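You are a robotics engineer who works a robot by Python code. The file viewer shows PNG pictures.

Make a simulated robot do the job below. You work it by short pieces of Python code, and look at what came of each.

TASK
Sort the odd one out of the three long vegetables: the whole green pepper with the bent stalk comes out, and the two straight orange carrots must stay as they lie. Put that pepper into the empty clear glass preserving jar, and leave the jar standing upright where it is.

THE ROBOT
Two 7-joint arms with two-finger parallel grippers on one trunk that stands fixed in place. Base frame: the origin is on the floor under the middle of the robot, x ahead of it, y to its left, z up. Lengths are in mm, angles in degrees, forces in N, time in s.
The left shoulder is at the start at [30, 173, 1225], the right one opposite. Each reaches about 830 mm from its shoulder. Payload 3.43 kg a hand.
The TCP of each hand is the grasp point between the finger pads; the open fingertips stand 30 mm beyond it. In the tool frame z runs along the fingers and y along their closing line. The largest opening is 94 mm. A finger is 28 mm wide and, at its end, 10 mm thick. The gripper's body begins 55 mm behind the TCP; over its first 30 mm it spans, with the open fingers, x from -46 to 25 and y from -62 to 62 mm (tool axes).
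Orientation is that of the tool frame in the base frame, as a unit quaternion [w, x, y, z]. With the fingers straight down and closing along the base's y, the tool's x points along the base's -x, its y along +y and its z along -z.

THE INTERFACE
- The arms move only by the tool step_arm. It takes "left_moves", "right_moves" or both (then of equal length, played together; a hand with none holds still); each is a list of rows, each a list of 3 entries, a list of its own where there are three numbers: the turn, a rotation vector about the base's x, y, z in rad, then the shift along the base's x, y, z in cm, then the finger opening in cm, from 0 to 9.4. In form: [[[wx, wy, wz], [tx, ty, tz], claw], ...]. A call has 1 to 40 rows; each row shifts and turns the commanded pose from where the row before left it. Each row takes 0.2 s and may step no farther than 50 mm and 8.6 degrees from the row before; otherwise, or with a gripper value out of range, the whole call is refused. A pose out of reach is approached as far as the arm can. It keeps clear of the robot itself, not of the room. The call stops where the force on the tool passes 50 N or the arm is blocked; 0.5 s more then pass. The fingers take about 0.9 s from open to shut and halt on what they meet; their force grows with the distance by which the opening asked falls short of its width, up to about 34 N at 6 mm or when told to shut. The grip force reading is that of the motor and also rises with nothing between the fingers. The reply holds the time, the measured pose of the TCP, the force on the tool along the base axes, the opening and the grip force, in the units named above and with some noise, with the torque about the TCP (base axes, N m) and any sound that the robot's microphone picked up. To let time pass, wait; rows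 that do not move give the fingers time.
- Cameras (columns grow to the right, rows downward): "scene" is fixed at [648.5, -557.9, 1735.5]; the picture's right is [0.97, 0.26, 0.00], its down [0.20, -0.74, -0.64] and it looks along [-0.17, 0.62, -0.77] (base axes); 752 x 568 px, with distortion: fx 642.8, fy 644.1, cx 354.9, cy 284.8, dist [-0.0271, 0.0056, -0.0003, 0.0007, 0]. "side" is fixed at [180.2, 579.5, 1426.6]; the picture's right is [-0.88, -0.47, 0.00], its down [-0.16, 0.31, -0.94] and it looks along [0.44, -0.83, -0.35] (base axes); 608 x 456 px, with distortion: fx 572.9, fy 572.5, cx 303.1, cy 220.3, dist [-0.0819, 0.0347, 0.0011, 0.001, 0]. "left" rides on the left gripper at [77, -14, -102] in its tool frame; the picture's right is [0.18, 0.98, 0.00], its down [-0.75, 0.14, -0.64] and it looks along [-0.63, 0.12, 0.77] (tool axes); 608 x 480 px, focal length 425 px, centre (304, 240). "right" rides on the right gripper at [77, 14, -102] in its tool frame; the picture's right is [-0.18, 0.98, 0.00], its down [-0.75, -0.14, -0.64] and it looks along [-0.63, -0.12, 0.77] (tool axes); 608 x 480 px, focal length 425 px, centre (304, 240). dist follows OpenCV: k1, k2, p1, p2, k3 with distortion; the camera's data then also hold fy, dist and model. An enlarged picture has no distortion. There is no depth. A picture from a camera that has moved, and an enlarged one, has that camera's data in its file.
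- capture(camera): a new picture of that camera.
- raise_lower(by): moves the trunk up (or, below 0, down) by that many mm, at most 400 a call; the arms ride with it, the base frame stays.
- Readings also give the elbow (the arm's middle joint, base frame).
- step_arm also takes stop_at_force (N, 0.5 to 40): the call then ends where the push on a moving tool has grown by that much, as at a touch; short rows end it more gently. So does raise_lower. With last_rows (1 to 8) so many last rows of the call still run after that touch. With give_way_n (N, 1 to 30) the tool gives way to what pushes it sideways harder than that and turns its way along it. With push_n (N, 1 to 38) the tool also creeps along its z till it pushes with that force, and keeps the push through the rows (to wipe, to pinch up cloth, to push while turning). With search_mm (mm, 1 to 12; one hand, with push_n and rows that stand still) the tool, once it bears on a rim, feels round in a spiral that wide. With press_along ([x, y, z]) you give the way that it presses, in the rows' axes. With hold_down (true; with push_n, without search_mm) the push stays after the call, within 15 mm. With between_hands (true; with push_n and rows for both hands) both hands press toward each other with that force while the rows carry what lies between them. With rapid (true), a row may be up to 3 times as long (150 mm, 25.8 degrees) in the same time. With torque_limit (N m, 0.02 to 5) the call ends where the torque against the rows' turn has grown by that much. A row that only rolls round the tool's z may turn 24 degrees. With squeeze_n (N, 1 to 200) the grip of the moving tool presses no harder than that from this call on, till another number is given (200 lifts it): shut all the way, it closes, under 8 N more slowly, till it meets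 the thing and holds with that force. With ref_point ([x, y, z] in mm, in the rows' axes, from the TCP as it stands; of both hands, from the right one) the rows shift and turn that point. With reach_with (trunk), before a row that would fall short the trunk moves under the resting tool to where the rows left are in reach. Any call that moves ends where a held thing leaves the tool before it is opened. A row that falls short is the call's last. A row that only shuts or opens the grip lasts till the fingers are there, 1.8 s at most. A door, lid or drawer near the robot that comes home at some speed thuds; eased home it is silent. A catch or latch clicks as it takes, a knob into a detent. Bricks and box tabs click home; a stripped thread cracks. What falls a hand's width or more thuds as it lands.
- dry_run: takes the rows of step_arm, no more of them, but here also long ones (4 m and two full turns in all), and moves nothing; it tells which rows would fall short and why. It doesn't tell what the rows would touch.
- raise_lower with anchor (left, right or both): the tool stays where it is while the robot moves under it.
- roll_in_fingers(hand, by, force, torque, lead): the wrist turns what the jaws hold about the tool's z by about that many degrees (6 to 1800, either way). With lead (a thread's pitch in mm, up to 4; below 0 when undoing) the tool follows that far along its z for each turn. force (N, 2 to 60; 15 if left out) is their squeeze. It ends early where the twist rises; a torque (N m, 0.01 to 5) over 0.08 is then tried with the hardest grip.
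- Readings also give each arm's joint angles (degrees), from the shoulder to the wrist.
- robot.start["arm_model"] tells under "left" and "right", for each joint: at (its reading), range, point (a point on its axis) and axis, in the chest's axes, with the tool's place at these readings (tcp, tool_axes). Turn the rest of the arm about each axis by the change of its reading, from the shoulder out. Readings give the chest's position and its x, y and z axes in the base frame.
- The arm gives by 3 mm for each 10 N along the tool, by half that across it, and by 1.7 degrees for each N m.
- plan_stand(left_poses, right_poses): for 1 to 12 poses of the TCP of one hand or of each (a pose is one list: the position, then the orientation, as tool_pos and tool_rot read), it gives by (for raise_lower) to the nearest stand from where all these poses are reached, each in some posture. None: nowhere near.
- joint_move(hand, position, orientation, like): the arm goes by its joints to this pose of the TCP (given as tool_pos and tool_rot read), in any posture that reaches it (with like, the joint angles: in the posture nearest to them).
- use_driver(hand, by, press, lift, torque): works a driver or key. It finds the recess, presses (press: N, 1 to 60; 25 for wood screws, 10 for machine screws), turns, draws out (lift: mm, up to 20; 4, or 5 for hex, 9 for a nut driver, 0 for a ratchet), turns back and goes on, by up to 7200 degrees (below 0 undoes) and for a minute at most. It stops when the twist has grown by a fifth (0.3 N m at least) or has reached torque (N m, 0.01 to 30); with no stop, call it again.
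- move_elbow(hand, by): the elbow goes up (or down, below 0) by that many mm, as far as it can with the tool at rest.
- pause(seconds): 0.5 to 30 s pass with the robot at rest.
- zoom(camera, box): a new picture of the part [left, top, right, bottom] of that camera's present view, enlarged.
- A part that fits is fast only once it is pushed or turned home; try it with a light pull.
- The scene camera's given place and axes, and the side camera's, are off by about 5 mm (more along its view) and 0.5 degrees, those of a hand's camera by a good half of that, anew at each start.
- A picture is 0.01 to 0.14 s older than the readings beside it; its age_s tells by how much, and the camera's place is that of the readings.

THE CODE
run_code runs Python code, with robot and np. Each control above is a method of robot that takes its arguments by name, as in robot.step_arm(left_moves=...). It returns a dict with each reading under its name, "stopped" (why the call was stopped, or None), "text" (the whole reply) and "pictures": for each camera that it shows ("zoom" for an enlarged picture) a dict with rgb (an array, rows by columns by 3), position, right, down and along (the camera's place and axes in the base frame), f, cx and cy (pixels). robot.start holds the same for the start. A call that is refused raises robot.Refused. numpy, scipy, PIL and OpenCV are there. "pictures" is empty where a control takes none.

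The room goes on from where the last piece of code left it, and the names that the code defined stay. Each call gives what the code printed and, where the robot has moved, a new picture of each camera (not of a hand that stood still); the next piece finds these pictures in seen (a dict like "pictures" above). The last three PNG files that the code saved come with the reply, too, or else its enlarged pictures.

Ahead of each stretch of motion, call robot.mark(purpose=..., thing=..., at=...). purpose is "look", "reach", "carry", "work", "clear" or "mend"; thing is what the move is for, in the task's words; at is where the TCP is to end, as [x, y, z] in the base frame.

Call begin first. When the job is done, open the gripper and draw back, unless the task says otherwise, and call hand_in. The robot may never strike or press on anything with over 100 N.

Request:
begin()

```text
The code runs in /workdir/runs/start0.
t: 0.0
left_tool_pos: [450.6, 152.9, 1330.1]
left_tool_rot: [0.0, 0.001, 1.0, 0.001]
left_force: [0.7, 0.7, -0.2]
left_torque: [0.0, 0.01, -0.02]
left_gripper_width: 94.0
left_finger_force: 0.0
left_joint angles: [-16.5, 19.1, 0.2, 79.1, -19.3, 87.9, 18.5]
left_elbow: [164.4, 233.5, 1514.3]
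right_tool_pos: [428.9, -246.9, 1341.6]
right_tool_rot: [0.0, 0.0, 1.0, 0.0]
right_force: [-0.1, -0.1, -1.4]
right_torque: [0.04, 0.03, 0.0]
right_gripper_width: 94.0
right_finger_force: 0.0
right_joint angles: [-3.7, 12.2, 2.8, 80.8, -20.5, 89.4, 7.1]
right_elbow: [133.1, -268.8, 1516.2]
trunk travel left (down, up): [-341.0, 69.0]
chest position: [-0.0, 1.0, 1224.9]
chest axes: [[1.0, -0.0002, 0.0], [0.0002, 1.0, 0.0], [0.0, 0.0, 1.0]]
at 0 s; pictures: scene, right, left, side
```

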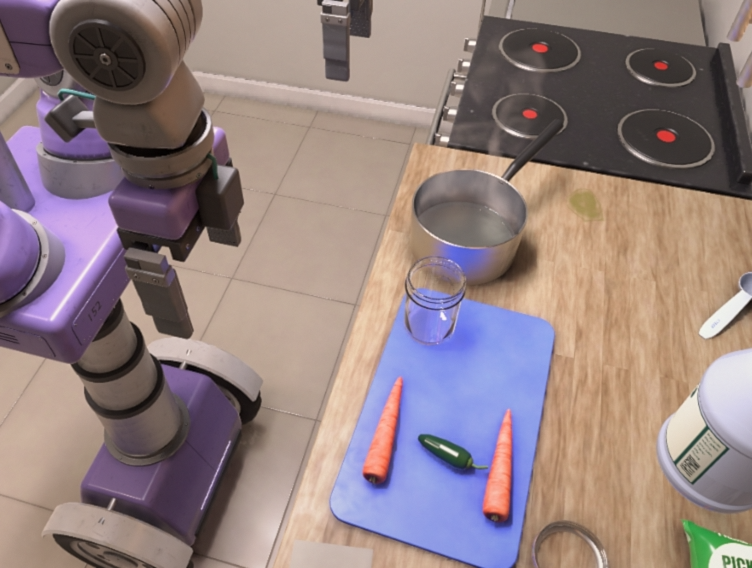

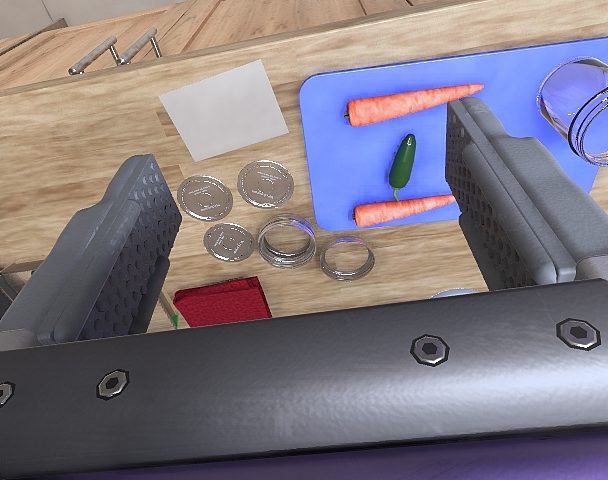

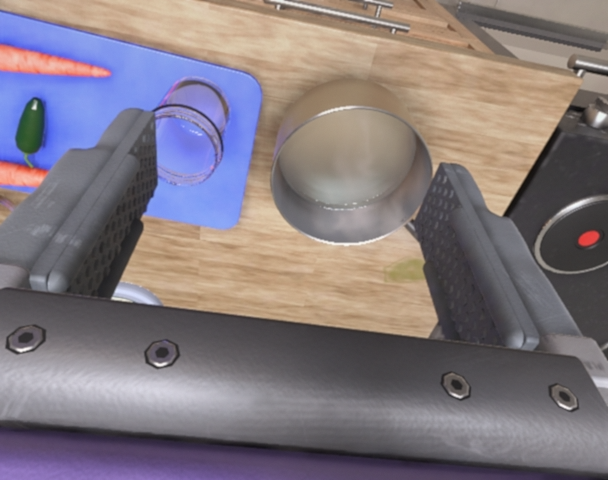

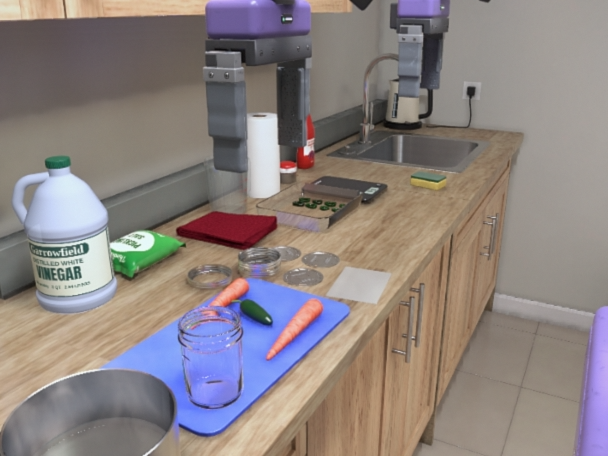

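```python
import numpy as np, cv2
from PIL import Image
S=robot.start
print(S.keys())
for k,v in S['pictures'].items():
    print(k,{a:b for a,b in v.items() if a!='rgb'})
print(S['arm_model'])
z1=robot.zoom(camera='scene',box=[350,360,540,540])
z2=robot.zoom(camera='side',box=[160,260,340,420])
z3=robot.zoom(camera='right',box=[330,70,500,240])
for i,z in enumerate([z1,z2,z3]):
    p=z['pictures']['zoom']; print({a:b for a,b in p.items() if a!='rgb'}, p['rgb'].shape)
    Image.fromarray(p['rgb']).save(f'z{i}.png')
```

```text
dict_keys(['stopped', 'text', 't', 'left_tool_pos', 'left_tool_rot', 'left_force', 'left_torque', 'left_gripper_width', 'left_finger_force', 'left_joint angles', 'left_elbow', 'right_tool_pos', 'right_tool_rot', 'right_force', 'right_torque', 'right_gripper_width', 'right_finger_force', 'right_joint angles', 'right_elbow', 'trunk travel left (down, up)', 'chest position', 'chest axes', 'pictures', 'arm_model'])
scene {'position': array([ 648.5, -557.9, 1735.5]), 'right': array([0.9655, 0.2603, 0.    ]), 'down': array([ 0.2006, -0.7443, -0.637 ]), 'along': array([-0.1658,  0.6151, -0.7708]), 'f': 642.8, 'cx': 354.9, 'cy': 284.8, 'fy': 644.1, 'dist': array([-0.0271,  0.0056, -0.0003,  0.0007,  0.    ]), 'model': 'radial', 'age_s': 0.042}
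right {'position': array([ 351., -234., 1445.]), 'right': array([1.850e-01, 9.827e-01, 2.000e-04]), 'down': array([ 0.7528, -0.1419,  0.6428]), 'along': array([ 0.6317, -0.1187, -0.7661]), 'f': 424.6, 'cx': 304.0, 'cy': 240.0, 'age_s': 0.037}
left {'position': array([ 373.5,  139.4, 1431.9]), 'right': array([-1.850e-01,  9.828e-01, -9.000e-04]), 'down': array([0.7537, 0.1424, 0.6415]), 'along': array([ 0.6306,  0.118 , -0.7671]), 'f': 424.6, 'cx': 304.0, 'cy': 240.0, 'age_s': 0.027}
side {'position': array([ 180.2,  579.5, 1426.6]), 'right': array([-0.8838, -0.4678,  0.    ]), 'down': array([-0.162 ,  0.306 , -0.9382]), 'along': array([ 0.4389, -0.8292, -0.3462]), 'f': 572.9, 'cx': 303.1, 'cy': 220.3, 'fy': 572.5, 'dist': array([-0.0819,  0.0347,  0.0011,  0.001 ,  0.    ]), 'model': 'radial', 'age_s': 0.036}
{'left': {'at': [-16.52, 19.15, 0.2, 79.1, -19.25, 87.87, 18.46], 'range': [[-129.0, 129.0], [-84.0, 118.0], [-147.0, 147.0], [2.0, 147.0], [-164.0, 164.0], [-115.0, 115.0], [-172.0, 172.0]], 'point': [[30.0, 119.2, -148.5], [30.0, 173.4, 0.0], [60.4, 196.3, 88.9], [163.5, 236.6, 288.8], [258.6, 217.1, 318.7], [450.4, 153.1, 311.2], [450.5, 153.1, 241.2]], 'axis': [[0.0, 0.3429, 0.9394], [0.2843, 0.9006, -0.3287], [-0.3144, -0.2363, -0.9194], [0.2875, 0.8993, -0.3295], [-0.9479, 0.3166, 0.0371], [0.3168, 0.9485, 0.0], [-0.0002, 0.0, 1.0]], 'slides': [False, False, False, False, False, False, False], 'tcp': [450.5, 153.1, 106.2], 'tool_axes': [[-1.0, 0.0001, -0.0002], [0.0001, 1.0, 0.0], [0.0002, 0.0, -1.0]]}, 'right': {'at': [-3.71, 12.21, 2.82, 80.76, -20.49, 89.44, 7.13], 'range': [[-129.0, 129.0], [-84.0, 118.0], [-147.0, 147.0], [2.0, 147.0], [-164.0, 164.0], [-115.0, 115.0], [-172.0, 172.0]], 'point': [[30.0, -119.2, -148.5], [30.0, -173.4, 0.0], [50.4, -204.6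, 89.3], [132.5, -271.0, 291.8], [228.9, -271.5, 324.2], [429.7, -246.5, 322.2], [429.7, -246.4, 252.2]], 'axis': [[0.0, 0.3429, -0.9394], [-0.0648, 0.9374, 0.3422], [0.2111, -0.3223, 0.9228], [-0.1127, 0.9298, 0.3505], [0.9923, 0.1239, -0.0097], [-0.1239, 0.9923, 0.0004], [-0.0001, 0.0004, -1.0]], 'slides': [False, False, False, False, False, False, False], 'tcp': [429.7, -246.4, 117.2], 'tool_axes': [[-1.0, 0.0003, 0.0001], [0.0003, 1.0, 0.0004], [-0.0001, 0.0004, -1.0]]}}
{'position': array([ 648.5, -557.9, 1735.5]), 'right': array([0.9655, 0.2603, 0.    ]), 'down': array([ 0.2006, -0.7443, -0.637 ]), 'along': array([-0.1658,  0.6151, -0.7708]), 'f': 2012.3, 'cx': 92.3, 'cy': -235.3, 'age_s': 0.042} (567, 752, 3)
{'position': array([ 180.2,  579.5, 1426.6]), 'right': array([-0.8838, -0.4678,  0.    ]), 'down': array([-0.162 ,  0.306 , -0.9382]), 'along': array([ 0.4389, -0.8292, -0.3462]), 'f': 1599.2, 'cx': 454.7, 'cy': -111.1, 'age_s': 0.036} (454, 608, 3)
{'position': array([ 351., -234., 1445.]), 'right': array([1.850e-01, 9.827e-01, 2.000e-04]), 'down': array([ 0.7528, -0.1419,  0.6428]), 'along': array([ 0.6317, -0.1187, -0.7661]), 'f': 1199.0, 'cx': -9.4, 'cy': 480.0, 'age_s': 0.037} (480, 608, 3)
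at 0 s; pictures: z0.png, z1.png, z2.png
```

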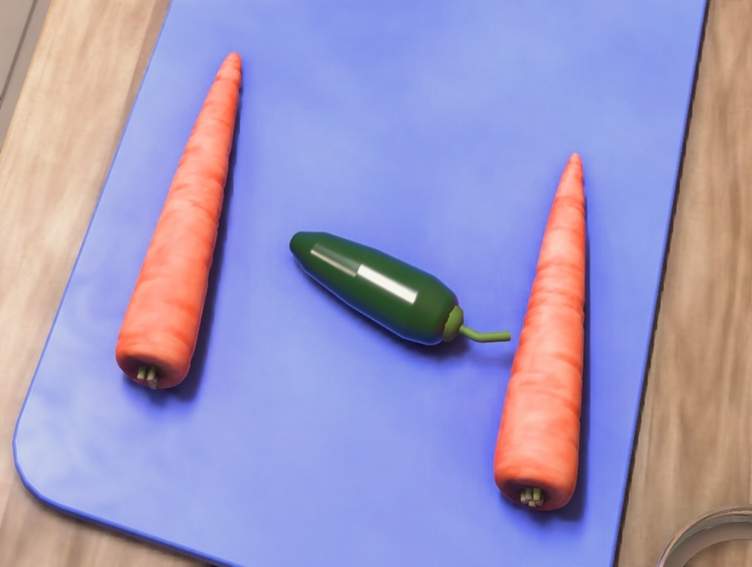

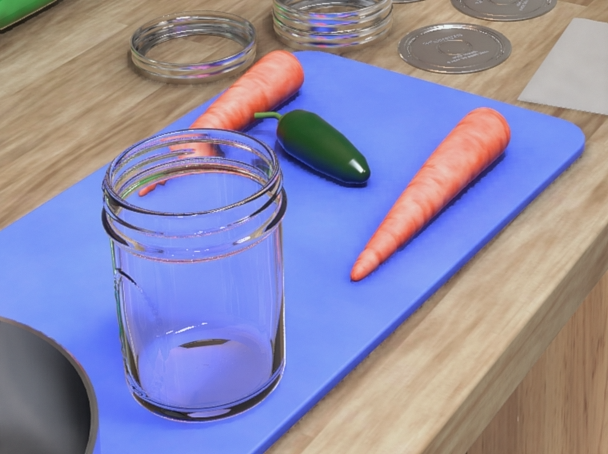

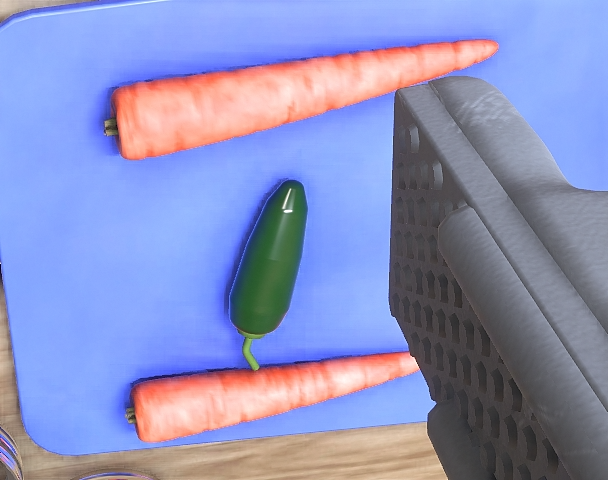

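```python
Z1,Z2,Z3=[z['pictures']['zoom'] for z in (z1,z2,z3)]
z4=robot.zoom(camera='scene',box=[380,245,500,355]); Z4=z4['pictures']['zoom']
z5=robot.zoom(camera='left',box=[130,60,270,200]); Z5=z5['pictures']['zoom']
z6=robot.zoom(camera='left',box=[0,40,160,200]); Z6=z6['pictures']['zoom']
for i,p in enumerate([Z4,Z5,Z6]):
    print({a:b for a,b in p.items() if a!='rgb'}, p['rgb'].shape)
    Image.fromarray(p['rgb']).save(f'z{i}.png')
```

```text
{'position': array([ 648.5, -557.9, 1735.5]), 'right': array([0.9655, 0.2603, 0.    ]), 'down': array([ 0.2006, -0.7443, -0.637 ]), 'along': array([-0.1658,  0.6151, -0.7708]), 'f': 3316.8, 'cx': -63.5, 'cy': 205.1, 'age_s': 0.042} (567, 752, 3)
{'position': array([ 373.5,  139.4, 1431.9]), 'right': array([-1.850e-01,  9.828e-01, -9.000e-04]), 'down': array([0.7537, 0.1424, 0.6415]), 'along': array([ 0.6306,  0.118 , -0.7671]), 'f': 1455.9, 'cx': 660.6, 'cy': 617.1, 'age_s': 0.027} (480, 608, 3)
{'position': array([ 373.5,  139.4, 1431.9]), 'right': array([-1.850e-01,  9.828e-01, -9.000e-04]), 'down': array([0.7537, 0.1424, 0.6415]), 'along': array([ 0.6306,  0.118 , -0.7671]), 'f': 1273.9, 'cx': 912.0, 'cy': 600.0, 'age_s': 0.027} (480, 608, 3)
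at 0 s; pictures: z0.png, z1.png, z2.png
```

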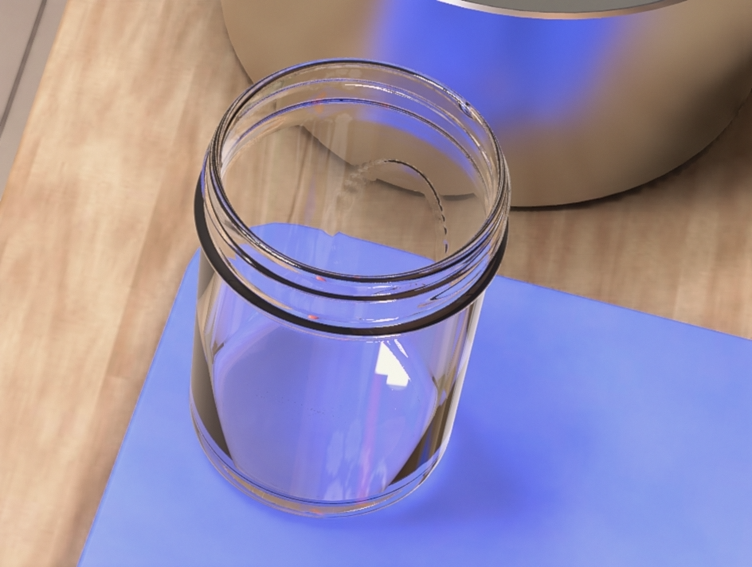

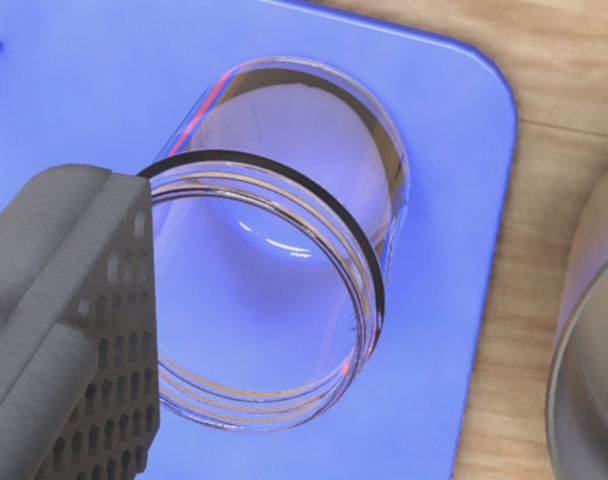

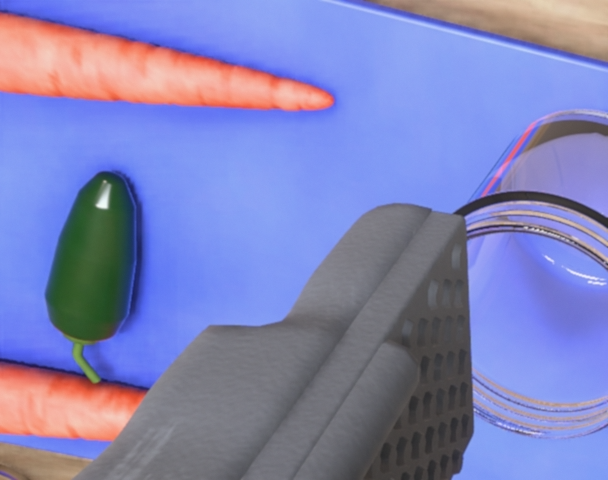

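```python
def ray(P,u,v):
    if 'dist' in P:
        K=np.array([[P['f'],0,P['cx']],[0,P['fy'],P['cy']],[0,0,1]])
        x,y=cv2.undistortPoints(np.array([[[u,v]]],float),K,np.array(P['dist']))[0,0]
    else:
        x=(u-P['cx'])/P['f']; y=(v-P['cy'])/P['f']
    d=P['along']+x*P['right']+y*P['down']
    return np.array(P['position'],float), d/np.linalg.norm(d)
def tri(obs):
    A=np.zeros((3,3));b=np.zeros(3);R=[]
    for P,u,v in obs:
        o,d=ray(P,u,v);M=np.eye(3)-np.outer(d,d);A+=M;b+=M@o;R.append((o,M))
    x=np.linalg.solve(A,b)
    return x.round(1),[round(float(np.linalg.norm(M@(x-o))),1) for o,M in R]
def proj(P,X):
    d=np.array(X,float)-P['position'];z=d@P['along']
    x=d@P['right']/z;y=d@P['down']/z
    if 'dist' in P:
        k1,k2,p1,p2,k3=P['dist'];r2=x*x+y*y;s=1+k1*r2+k2*r2*r2
        x,y=x*s+2*p1*x*y+p2*(r2+2*x*x),y*s+p1*(r2+2*y*y)+2*p2*x*y
    return np.stack([P['cx']+P['f']*x,P['cy']+P.get('fy',P['f'])*y],-1)
def onz(P,u,v,z):
    o,d=ray(P,u,v);return (o+d*(z-o[2])/d[2]).round(1)
print('stalk end',tri([(Z1,510,337),(Z2,255,115),(Z3,257,368),(Z6,98,381)]))
print('stalk bend',tri([(Z1,476,337),(Z2,274,114),(Z3,247,350),(Z6,78,356)]))
print('stalk base',tri([(Z1,460,328),(Z3,250,337),(Z6,80,342)]))
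print('tip',tri([(Z1,293,243),(Z2,365,175),(Z3,292,183),(Z6,108,174)]))
print('carrot1 tip',tri([(Z1,235,55),(Z2,354,277),(Z3,497,46),(Z6,333,100)]))
print('carrot2 tip',tri([(Z1,576,155),(Z2,140,194)]))
print('carrot1 stub',tri([(Z1,146,378),(Z3,105,127)]))
print('carrot2 stub',tri([(Z1,531,500),(Z3,126,416)]))
from scipy.optimize import least_squares
rim={'4':(Z4,[(340,59),(290,67),(245,93),(216,135),(210,165),(225,212),(270,254),(320,275),(365,280),(420,273),(470,245),(500,200),(503,165),(480,115),(440,82),(390,63)]),
 '2':(Z2,[(107,176),(122,153),(160,135),(200,129),(245,134),(272,150),(280,170),(265,192),(230,208),(185,214),(140,210),(115,195)]),
 '5':(Z5,[(160,201),(200,194),(250,202),(300,229),(340,272),(360,325),(352,375),(310,418),(255,433),(200,424),(165,405)])}
def res(p):
    r=[]
    for P,pts in rim.values():
        for u,v in pts:
            o,d=ray(P,u,v);X=o+d*(p[2]-o[2])/d[2]
            r.append(np.hypot(X[0]-p[0],X[1]-p[1])-p[3])
    return r
s=least_squares(res,[600,50,1000,40]);print(s.x,np.round(s.fun,1))
```

```text
stalk end (array([ 725.1, -167.7,  931.9]), [3.8, 3.8, 3.8, 2.7])
stalk bend (array([ 712. , -172.1,  933.7]), [3.8, 2.9, 3.5, 2.6])
stalk base (array([ 706.5, -169.1,  930.1]), [3.2, 2.8, 1.8])
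tip (array([ 628.2, -146. ,  925.2]), [3.8, 2.8, 4.0, 1.8])
carrot1 tip (array([582.1, -55.7, 920.5]), [4.6, 3.4, 4.5, 2.7])
carrot2 tip (array([742.5, -73.7, 921.3]), [2.0, 2.0])
carrot1 stub (array([ 582.8, -225.5,  925.9]), [0.9, 0.9])
carrot2 stub (array([ 744.1, -235.3,  929.7]), [1.6, 1.6])
[ 606.71540239   45.30637416 1035.17201653   40.6520324 ] [-1.2 -0.8 -0.8 -0.4  0.3  0.7  0.6  0.5 -0.  -0.1 -0.6 -0.7 -0.6 -0.6
 -0.7 -0.9 -2.  -1.6 -0.9 -0.1  1.2  1.6  2.8  2.6  0.9 -1.4 -1.2 -2.3
 -4.2 -2.9 -1.4  0.   1.7  3.3  3.9  3.4  2.6  0.8 -1.5]
at 0 s; pictures: none, as the robot has not moved
```

```python
from scipy.spatial.transform import Rotation as Rot
from PIL import ImageDraw
def Rq(q): return Rot.from_quat([q[1],q[2],q[3],q[0]])
def qR(R): 
    q=R.as_quat(); return [float(q[3]),float(q[0]),float(q[1]),float(q[2])]
Z7=robot.zoom(camera='side',box=[150,0,390,190])['pictures']['zoom']
Z8=robot.zoom(camera='scene',box=[70,130,290,345])['pictures']['zoom']
def overlay(P,lines,name,col=(255,255,0),sc=1):
    im=Image.fromarray(P['rgb']); 
    if sc!=1: im=im.resize((im.width*sc,im.height*sc),Image.LANCZOS)
    d=ImageDraw.Draw(im)
    for L in lines:
        uv=(proj(P,np.array(L))+0.0)*sc
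        d.line([tuple(p) for p in uv],fill=col,width=1)
    im.save(name)
def fl(pos,q,w):
    R=Rq(q);L=[]
    for s in(1,-1):
        for z in (30,0,-30,-55):
            L.append(np.array(pos)+R.apply([[14,s*w/2,z],[14,s*(w/2+10),z],[-14,s*(w/2+10),z],[-14,s*w/2,z],[14,s*w/2,z]]))
    L.append(np.array(pos)+R.apply([[25,62,-55],[25,-62,-55],[-46,-62,-55],[-46,62,-55],[25,62,-55]]))
    return L
overlay(Z7,fl(S['left_tool_pos'],S['left_tool_rot'],94),'a.png',sc=2)
overlay(Z8,fl(S['right_tool_pos'],S['right_tool_rot'],94),'b.png',sc=2)
overlay(S['pictures']['right'],fl(S['right_tool_pos'],S['right_tool_rot'],94),'c.png',sc=2)
```

```text
at 0 s; pictures: a.png, b.png, c.png
```

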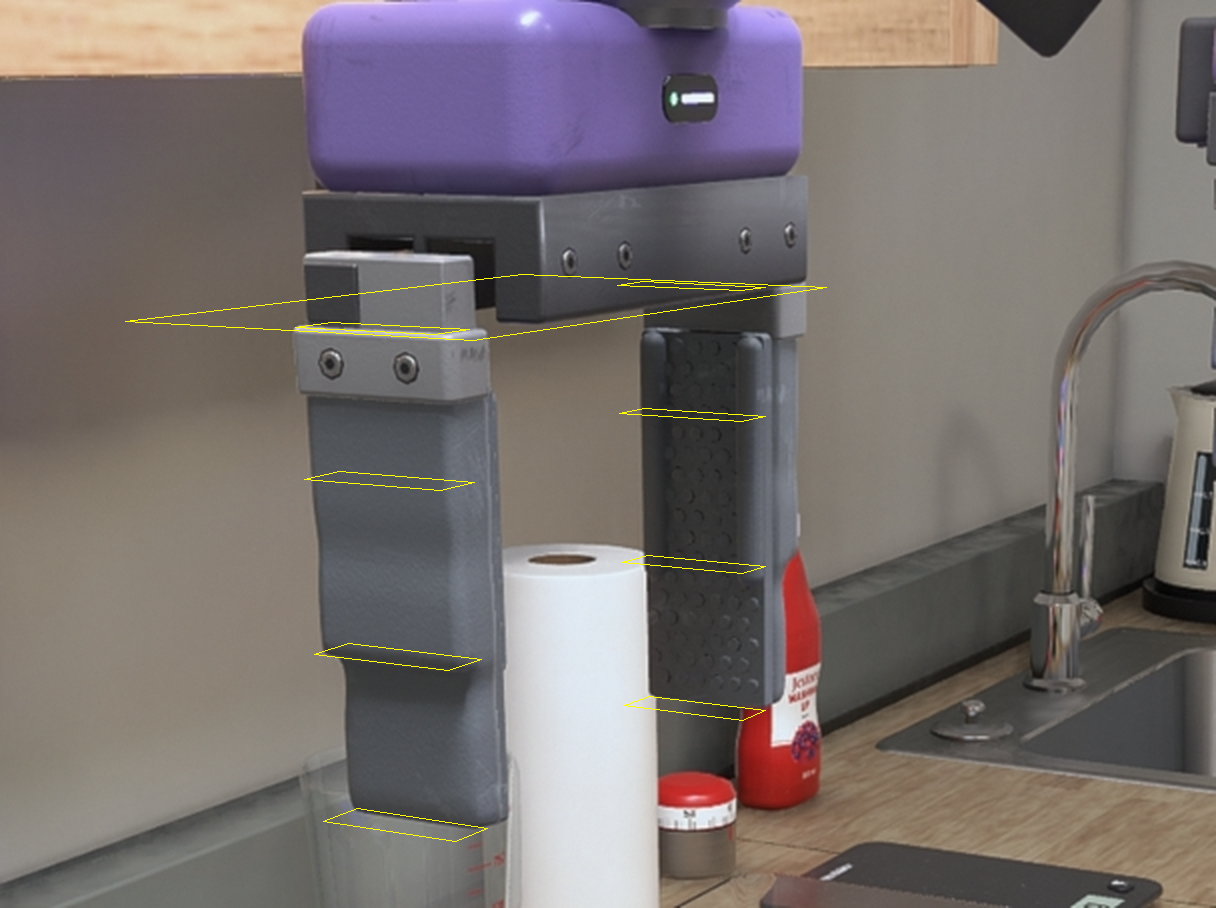

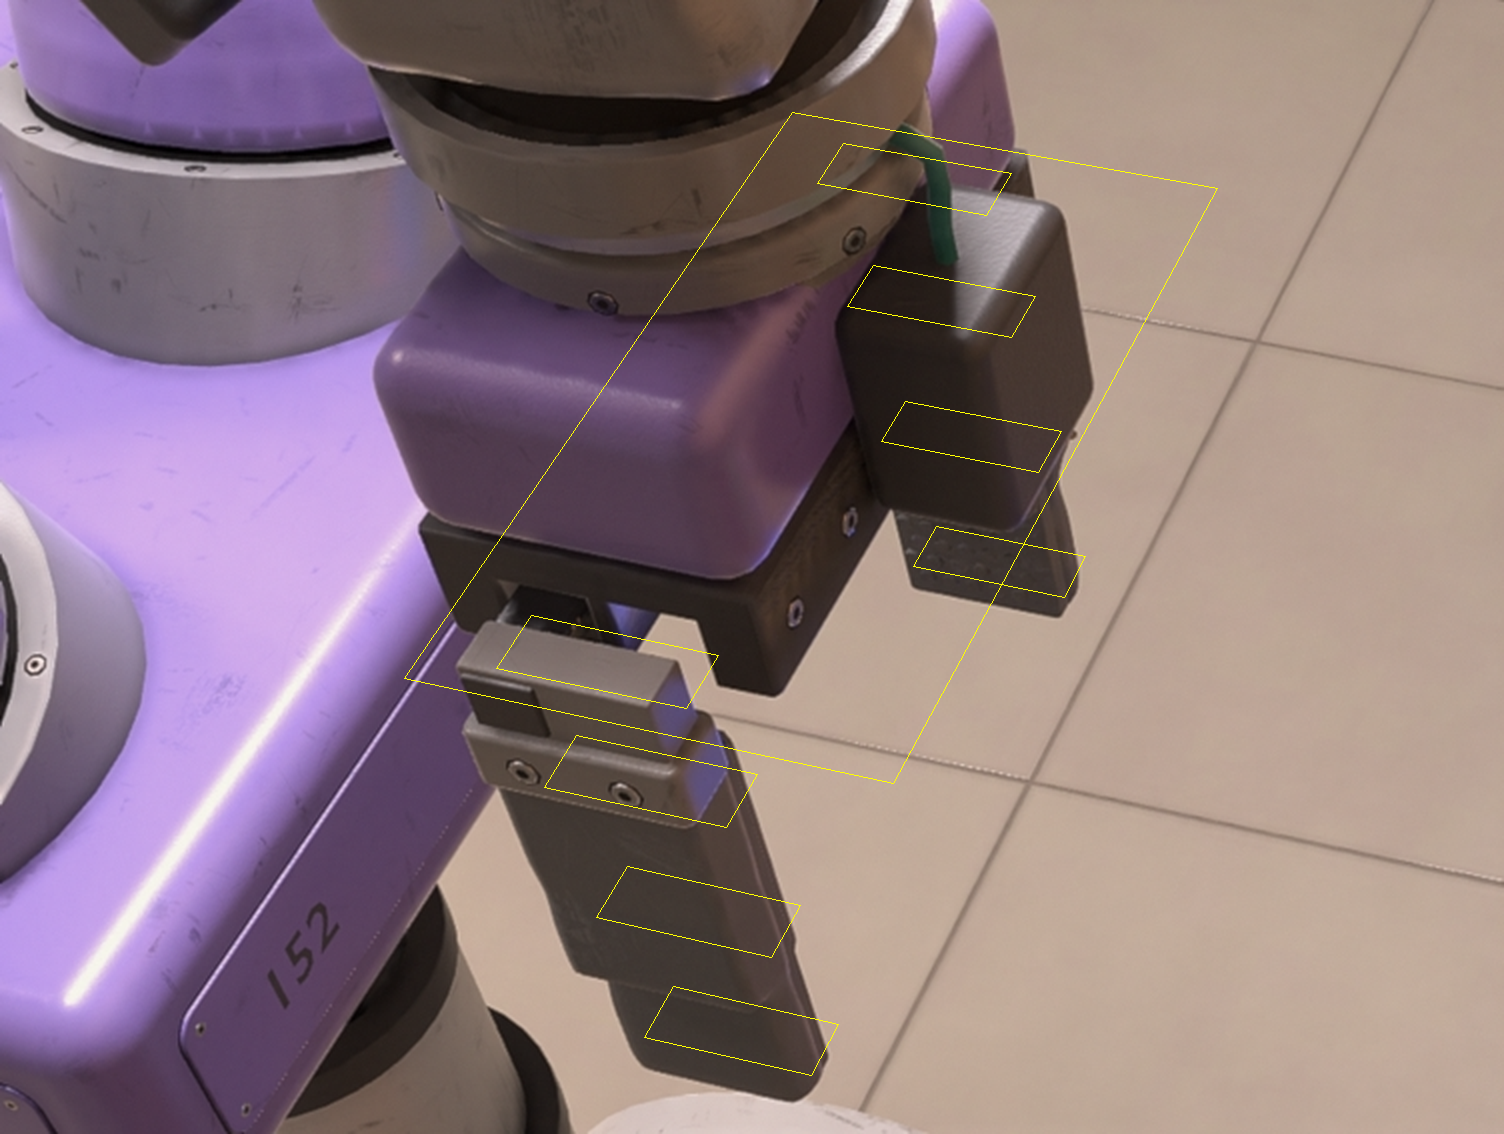

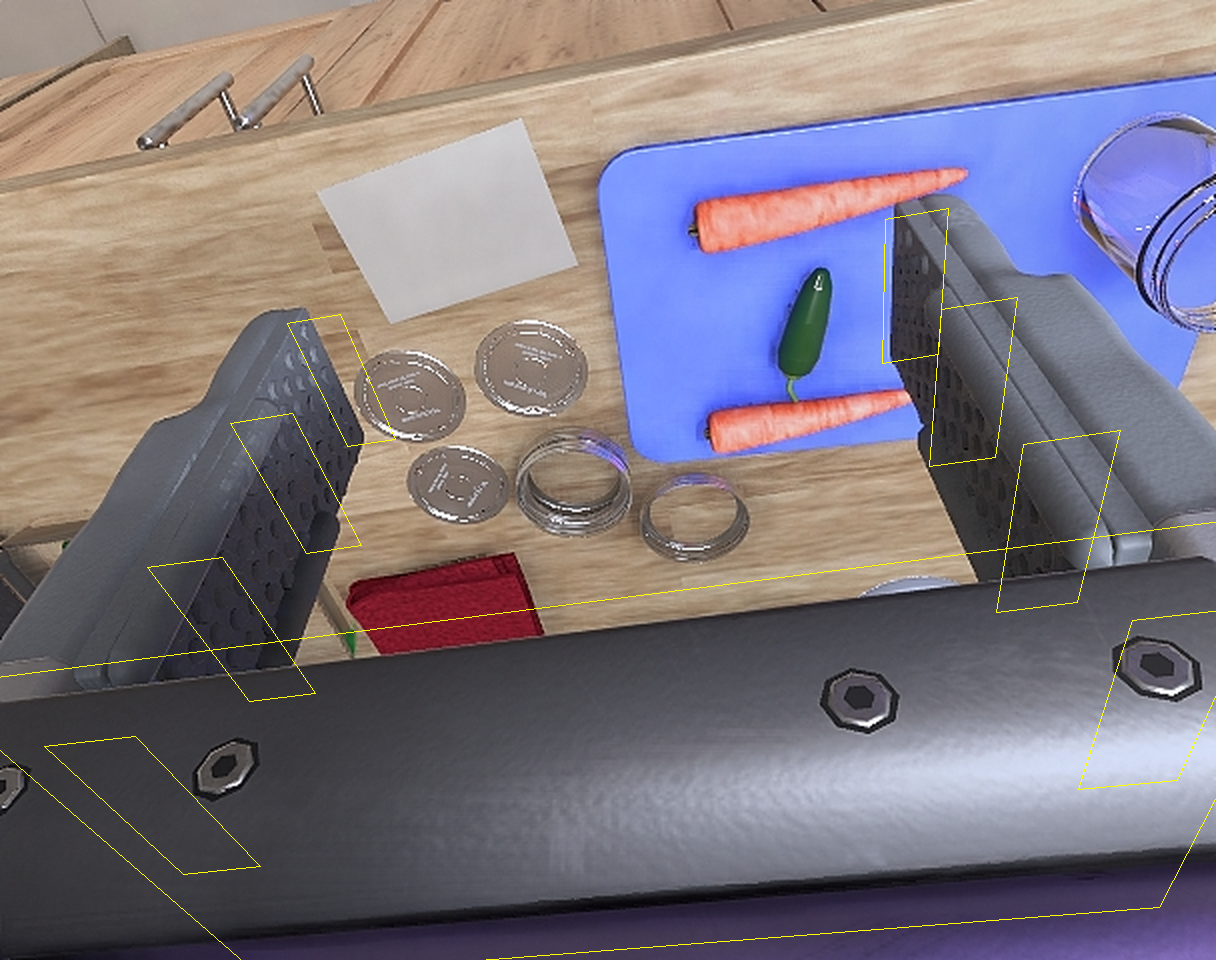

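```python
from scipy.spatial.transform import Slerp
def Rtool(yaw,tilt):
    # tilt: degrees forward from straight down; yaw about base z
    return Rot.from_euler('z',yaw,degrees=True)*Rot.from_euler('y',-tilt,degrees=True)*Rq([0,0,1,0])
def rows_from(poses,p0,R0):
    rows=[];p=np.array(p0,float);R=R0
    for q,Q,w in poses:
        rows.append([[float(a) for a in (Q*R.inv()).as_rotvec()],[float(a) for a in (np.array(q)-p)/10],float(w)/10]);p=np.array(q,float);R=Q
    return rows
tip=np.array([628.2,-146,925.2]);sb=np.array([706.5,-169.1,930.1])
ax=(sb-tip)/np.linalg.norm(sb-tip);yaw=np.degrees(np.arctan2(ax[1],ax[0]));print(yaw,np.linalg.norm(sb-tip))
print('counter edge',onz(S['pictures']['scene'],413,144,910),onz(S['pictures']['scene'],276,560,910))
print('pot',onz(S['pictures']['scene'],470,209,1000),onz(S['pictures']['scene'],470,249,1000))
p0=S['right_tool_pos'];R0=Rq(S['right_tool_rot'])
for th in (15,20,25):
  for yj,tj in((20,85),(40,85)):
    Rg=Rtool(yaw,th); g=tip+ax*70; tcp=g-Rg.apply([0,0,20]); tcp[2]=951
    Rj=Rtool(yj,tj); tj_=np.array([607,45,1050])-Rj.apply([0,0,12])
    poses=[(tcp-Rg.apply([0,0,70]),Rg,55),(tcp,Rg,55),(tcp+[-15,5,80],Rg,30),(tj_+[0,0,85],Rj,30),(tj_,Rj,30)]
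    r=robot.dry_run(right_moves=rows_from(poses,p0,R0));print(th,yj,r['text'])
```

```text
-16.43706896644534 81.78331125602578
counter edge [488.5 490.1 910. ] [ 491.3 -350.   910. ]
pot [ 631.1  234.3 1000. ] [ 644.5  145.3 1000. ]
15 20 every row is in reach
15 40 every row is in reach
20 20 every row is in reach
20 40 every row is in reach
25 20 every row is in reach
25 40 every row is in reach
at 0 s; pictures: scene, side
```

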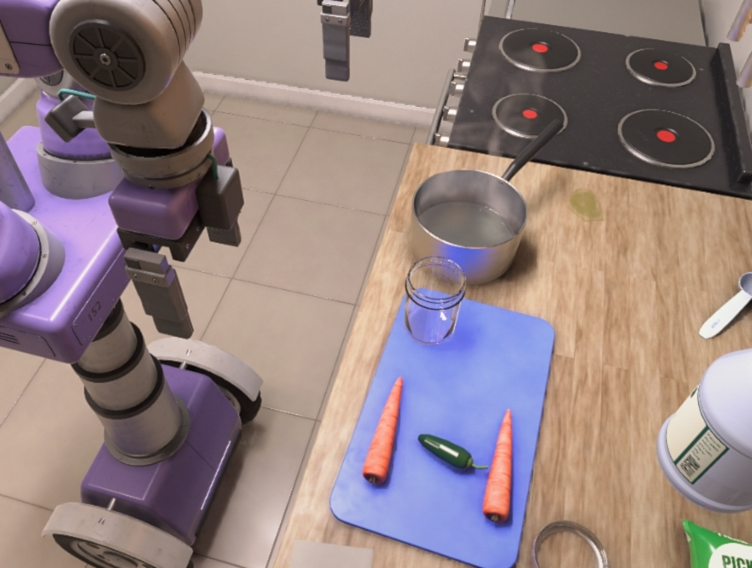

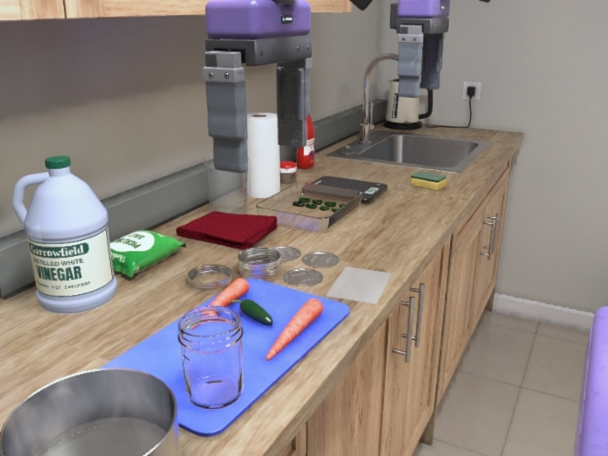

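```python
M=S['arm_model']['right'];chest=np.array(S['chest position'])
def fk(q):
    R=Rot.identity();t=np.zeros(3);pts=[];axs=[]
    for i in range(7):
        p=np.array(M['point'][i]);a=np.array(M['axis'][i]);a=a/np.linalg.norm(a)
        pts.append(R.apply(p)+t+chest);axs.append(R.apply(a))
        Ri=Rot.from_rotvec(a*np.radians(q[i]-M['at'][i]))
        t=t+R.apply(p-Ri.apply(p));R=R*Ri
    return R.apply(M['tcp'])+t+chest,R*Rot.from_matrix(np.array(M['tool_axes']).T),np.array(pts),np.array(axs)
def ik(q,p,R):
    q=np.array(q,float)
    for _ in range(30):
        x,Q,pts,axs=fk(q)
        e=np.r_[(p-x)/300,(R*Q.inv()).as_rotvec()]
        if np.linalg.norm(e)<1e-4:break
        J=np.array([np.r_[np.cross(a,x-c)/300,a] for a,c in zip(axs,pts)]).T
        q+=np.degrees(J.T@np.linalg.solve(J@J.T+1e-4*np.eye(6),e))
    return q
th=20
for yj,tj in((0,85),(20,85),(40,85),(55,85)):
    Rg=Rtool(yaw,th); g=tip+ax*70; tcp=g-Rg.apply([0,0,20]); tcp[2]=951
    Rj=Rtool(yj,tj); tj_=np.array([607,45,1050])-Rj.apply([0,0,12])
    poses=[(np.array(p0),R0,94),(tcp-Rg.apply([0,0,70]),Rg,55),(tcp,Rg,55),(tcp+[-15,5,80],Rg,30),(tj_+[0,0,85],Rj,30),(tj_,Rj,30)]
    q=np.array(M['at']);print('yaw',yj)
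    for a,b in zip(poses[:-1],poses[1:]):
        sl=Slerp([0,1],Rot.concatenate([a[1],b[1]]))
        for s in np.linspace(0,1,15)[1:]: q=ik(q,a[0]+(b[0]-a[0])*s,sl(s))
        print(q.round(0),fk(q)[2][3].round(0),fk(q)[2][5].round(0))
Z9=robot.zoom(camera='right',box=[355,125,450,205])['pictures']['zoom']
Z10=robot.zoom(camera='scene',box=[395,405,515,500])['pictures']['zoom']
Z11=robot.zoom(camera='side',box=[205,275,305,350])['pictures']['zoom']
side=np.cross([0,0,1],ax);side/=np.linalg.norm(side)
L=[[tip+ax*s-side*15,tip+ax*s+side*15] for s in range(0,91,10)]
overlay(Z9,L,'a.png',sc=2);overlay(Z10,[],'b.png',sc=1);overlay(Z11,[],'c.png',sc=1)
```

```text
yaw 0
[ -6.  63.  -7.  61. -31.  41.  38.] [ 333. -185. 1340.] [ 598. -137. 1209.]
[ -2.  76.  -5.  47. -31.  42.  35.] [ 351. -180. 1268.] [ 621. -144. 1144.]
[ -6.  64.  -6.  58. -31.  44.  37.] [ 333. -186. 1338.] [ 606. -139. 1224.]
[-81. 115. -85. 107.   9. -25.  86.] [ 109.  140. 1191.] [ 391.   45. 1154.]
[-81. 130. -83. 101.  22. -21.  88.] [ 104.  122. 1110.] [ 391.   45. 1069.]
yaw 20
[ -6.  63.  -7.  61. -31.  41.  38.] [ 333. -185. 1340.] [ 598. -137. 1209.]
[ -2.  76.  -5.  47. -31.  42.  35.] [ 351. -180. 1268.] [ 621. -144. 1144.]
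[ -6.  64.  -6.  58. -31.  44.  37.] [ 333. -186. 1338.] [ 606. -139. 1224.]
[-66.  86. -66. 112.   5. -61.  50.] [ 191.   89. 1329.] [ 404.  -29. 1154.]
[-61.  97. -60. 106.  15. -65.  47.] [ 212.   93. 1264.] [ 404.  -29. 1069.]
yaw 40
[ -6.  63.  -7.  61. -31.  41.  38.] [ 333. -185. 1340.] [ 598. -137. 1209.]
[ -2.  76.  -5.  47. -31.  42.  35.] [ 351. -180. 1268.] [ 621. -144. 1144.]
[ -6.  64.  -6.  58. -31.  44.  37.] [ 333. -186. 1338.] [ 606. -139. 1224.]
[-37.  61. -39. 107. -29. -70.  24.] [ 279.  -68. 1404.] [ 441.  -94. 1154.]
[-31.  73. -36. 102. -25. -77.  20.] [ 312.  -58. 1337.] [ 441.  -94. 1069.]
yaw 55
[ -6.  63.  -7.  61. -31.  41.  38.] [ 333. -185. 1340.] [ 598. -137. 1209.]
[ -2.  76.  -5.  47. -31.  42.  35.] [ 351. -180. 1268.] [ 621. -144. 1144.]
[ -6.  64.  -6.  58. -31.  44.  37.] [ 333. -186. 1338.] [ 606. -139. 1224.]
[ -7.  54.  -7.  98. -62. -57.  18.] [ 309. -201. 1388.] [ 483. -132. 1154.]
[ -3.  66.  -7.  92. -61. -62.  12.] [ 338. -194. 1324.] [ 483. -132. 1069.]
at 0 s; pictures: a.png, b.png, c.png
```

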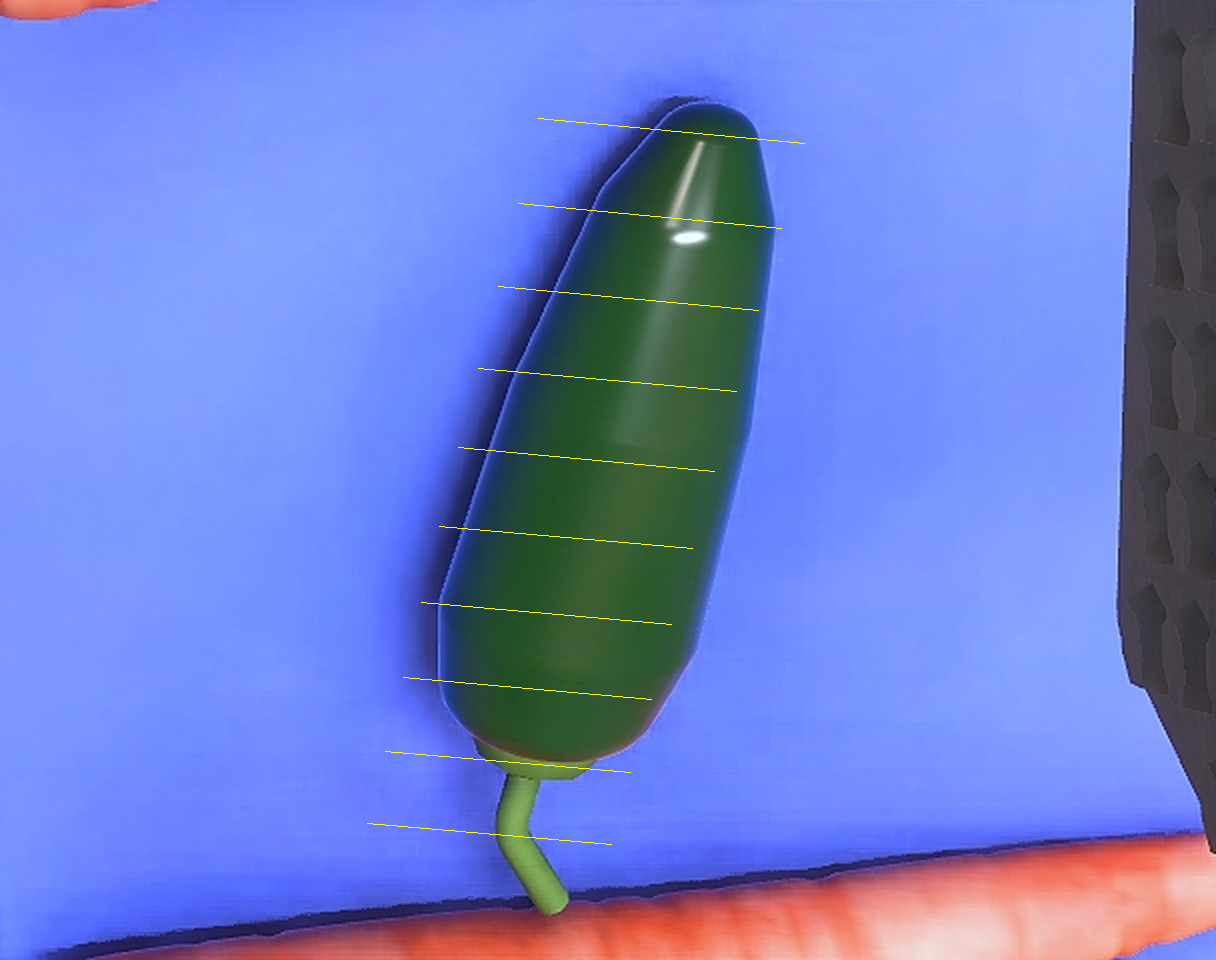

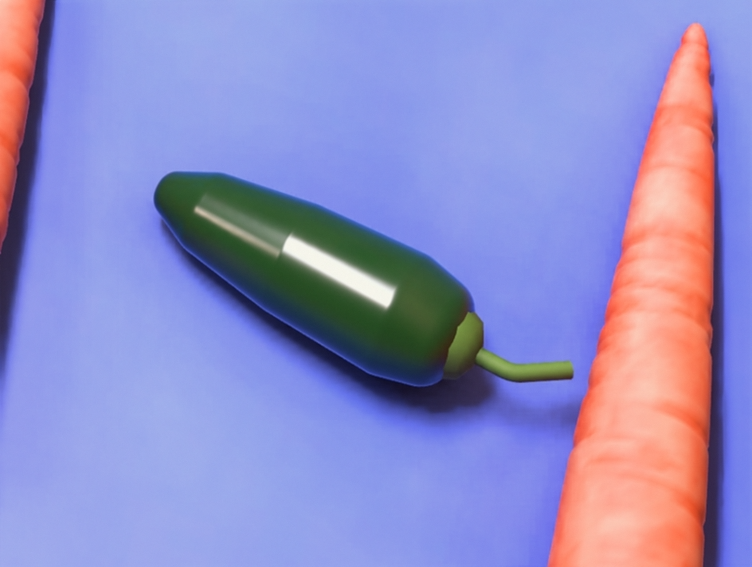

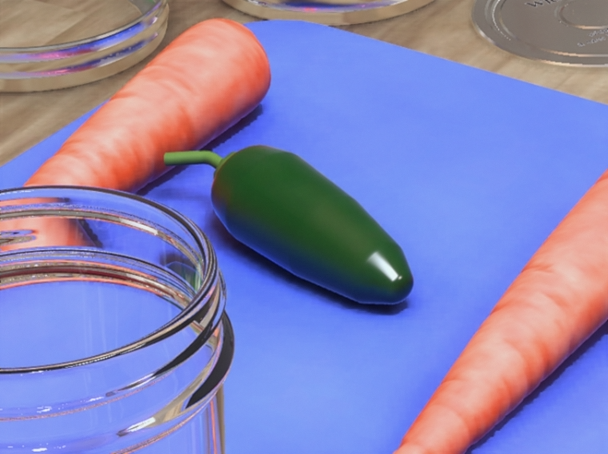

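```python
def bez(ctrl,s):
    c=[np.array(a,float) for a in ctrl]
    while len(c)>1: c=[a+(b-a)*s for a,b in zip(c[:-1],c[1:])]
    return c[0]
def ease(n): 
    t=np.linspace(0,1,n+1)[1:]; return 0.5-0.5*np.cos(np.pi*t)
def path(ctrl,Ra,Rb,wa,wb,n,r0=0,r1=1):
    ss=np.linspace(0,1,400);P=np.array([bez(ctrl,s) for s in ss]);L=np.r_[0,np.cumsum(np.linalg.norm(np.diff(P,axis=0),axis=1))];L/=L[-1]
    sl=Slerp([0,1],Rot.concatenate([Ra,Rb]));out=[]
    for e in ease(n):
        f=float(np.clip((e-r0)/(r1-r0),0,1))
        out.append((bez(ctrl,np.interp(e,L,ss)),sl(f),wa+(wb-wa)*e))
    return out
def chk(rows): print('rows',len(rows),'max mm',round(max(np.linalg.norm(r[1]) for r in rows)*10,1),'max deg',round(np.degrees(max(np.linalg.norm(r[0]) for r in rows)),1))
Rg=Rtool(yaw,20); zt=Rg.apply([0,0,1]); g=tip+ax*67
tcp=g-zt*(951-g[2])/(-zt[2]); pre=tcp-zt*65
poses=path([p0,pre-zt*130,pre],R0,Rg,94,55,15)
rows=rows_from(poses,p0,R0);chk(rows);print(tcp,pre)
robot.mark(purpose='reach',thing='green pepper',at=[float(a) for a in tcp])
r=robot.step_arm(right_moves=rows);print(r['text'])
cmd=pre.copy()
```

```text
rows 15 max mm 43.9 max deg 2.7
[ 684.74104446 -162.68069128  951.        ] [ 663.41830417 -156.39007441 1012.08002035]
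t: 3.6
left_tool_pos: [450.6, 153.0, 1330.1]
left_tool_rot: [0.0, 0.001, 1.0, 0.001]
left_force: [0.1, 0.5, 0.8]
left_torque: [0.05, 0.01, -0.03]
left_gripper_width: 94.0
left_finger_force: 0.1
left_joint angles: [-16.5, 19.2, 0.2, 79.1, -19.3, 87.9, 18.5]
left_elbow: [164.4, 233.5, 1514.3]
right_tool_pos: [663.8, -155.7, 1012.6]
right_tool_rot: [0.173, 0.141, 0.975, -0.023]
right_force: [0.0, 0.4, 0.3]
right_torque: [0.03, 0.01, 0.0]
right_gripper_width: 54.0
right_finger_force: 0.2
right_joint angles: [-6.5, 63.6, -7.4, 62.1, -30.8, 39.7, 38.6]
right_elbow: [335.0, -182.2, 1338.7]
right joints allow a turn about the tool's z of: [170.0, -220.0]
trunk travel left (down, up): [-341.0, 69.0]
chest position: [-0.0, 1.1, 1224.9]
chest axes: [[1.0, 0.0, 0.0], [0.0, 1.0, -0.0001], [0.0, 0.0001, 1.0]]
at 4 s; pictures: scene, right, side
```

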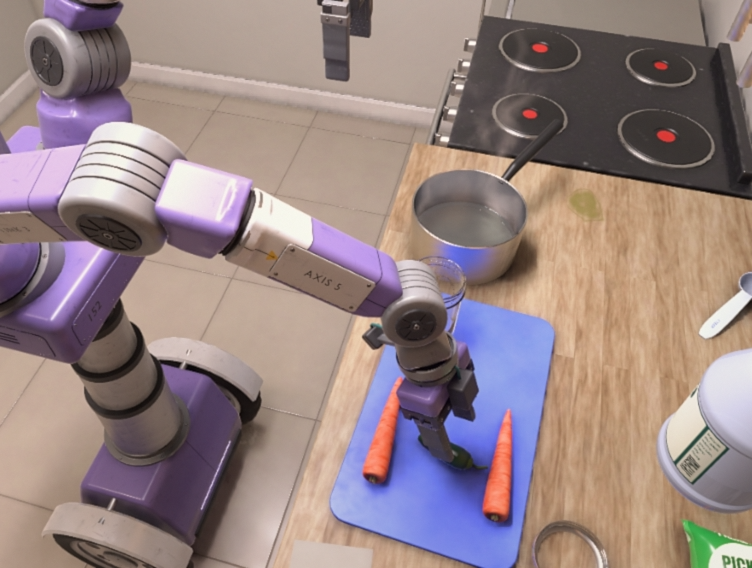

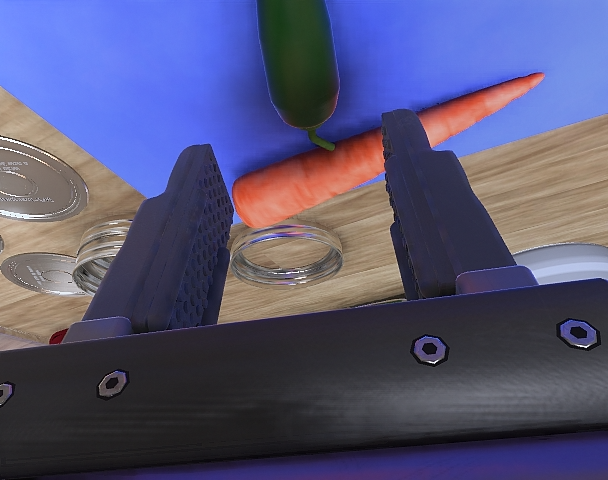

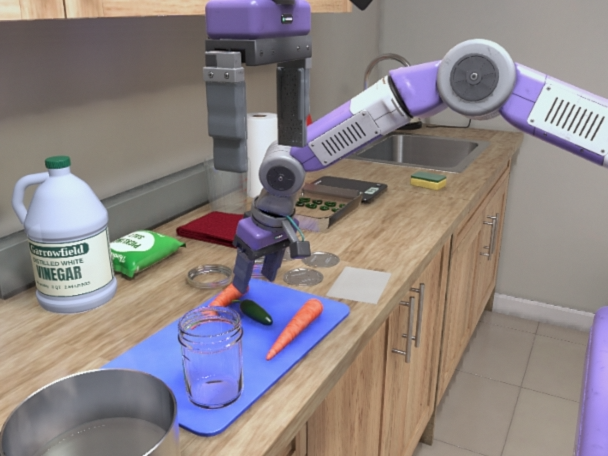

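```python
r1=r; H1=seen['right']
Z12=robot.zoom(camera='right',box=[170,0,450,220])['pictures']['zoom']
Z13=robot.zoom(camera='side',box=[195,235,325,335])['pictures']['zoom']
Z14=robot.zoom(camera='scene',box=[370,375,520,490])['pictures']['zoom']
F=fl(r['right_tool_pos'],r['right_tool_rot'],r['right_gripper_width']+7)
overlay(Z12,L+F,'a.png',sc=2);overlay(Z13,F,'b.png',sc=2);overlay(Z14,F,'c.png',sc=2)
print({a:b for a,b in Z12.items() if a!='rgb'})
```

```text
{'position': array([ 562.4, -112.3, 1082.4]), 'right': array([0.442 , 0.8947, 0.0655]), 'down': array([ 0.428 , -0.2745,  0.8611]), 'along': array([ 0.7884, -0.3525, -0.5043]), 'f': 922.1, 'cx': 291.0, 'cy': 521.1, 'age_s': 0.024}
at 4 s; pictures: a.png, b.png, c.png
```

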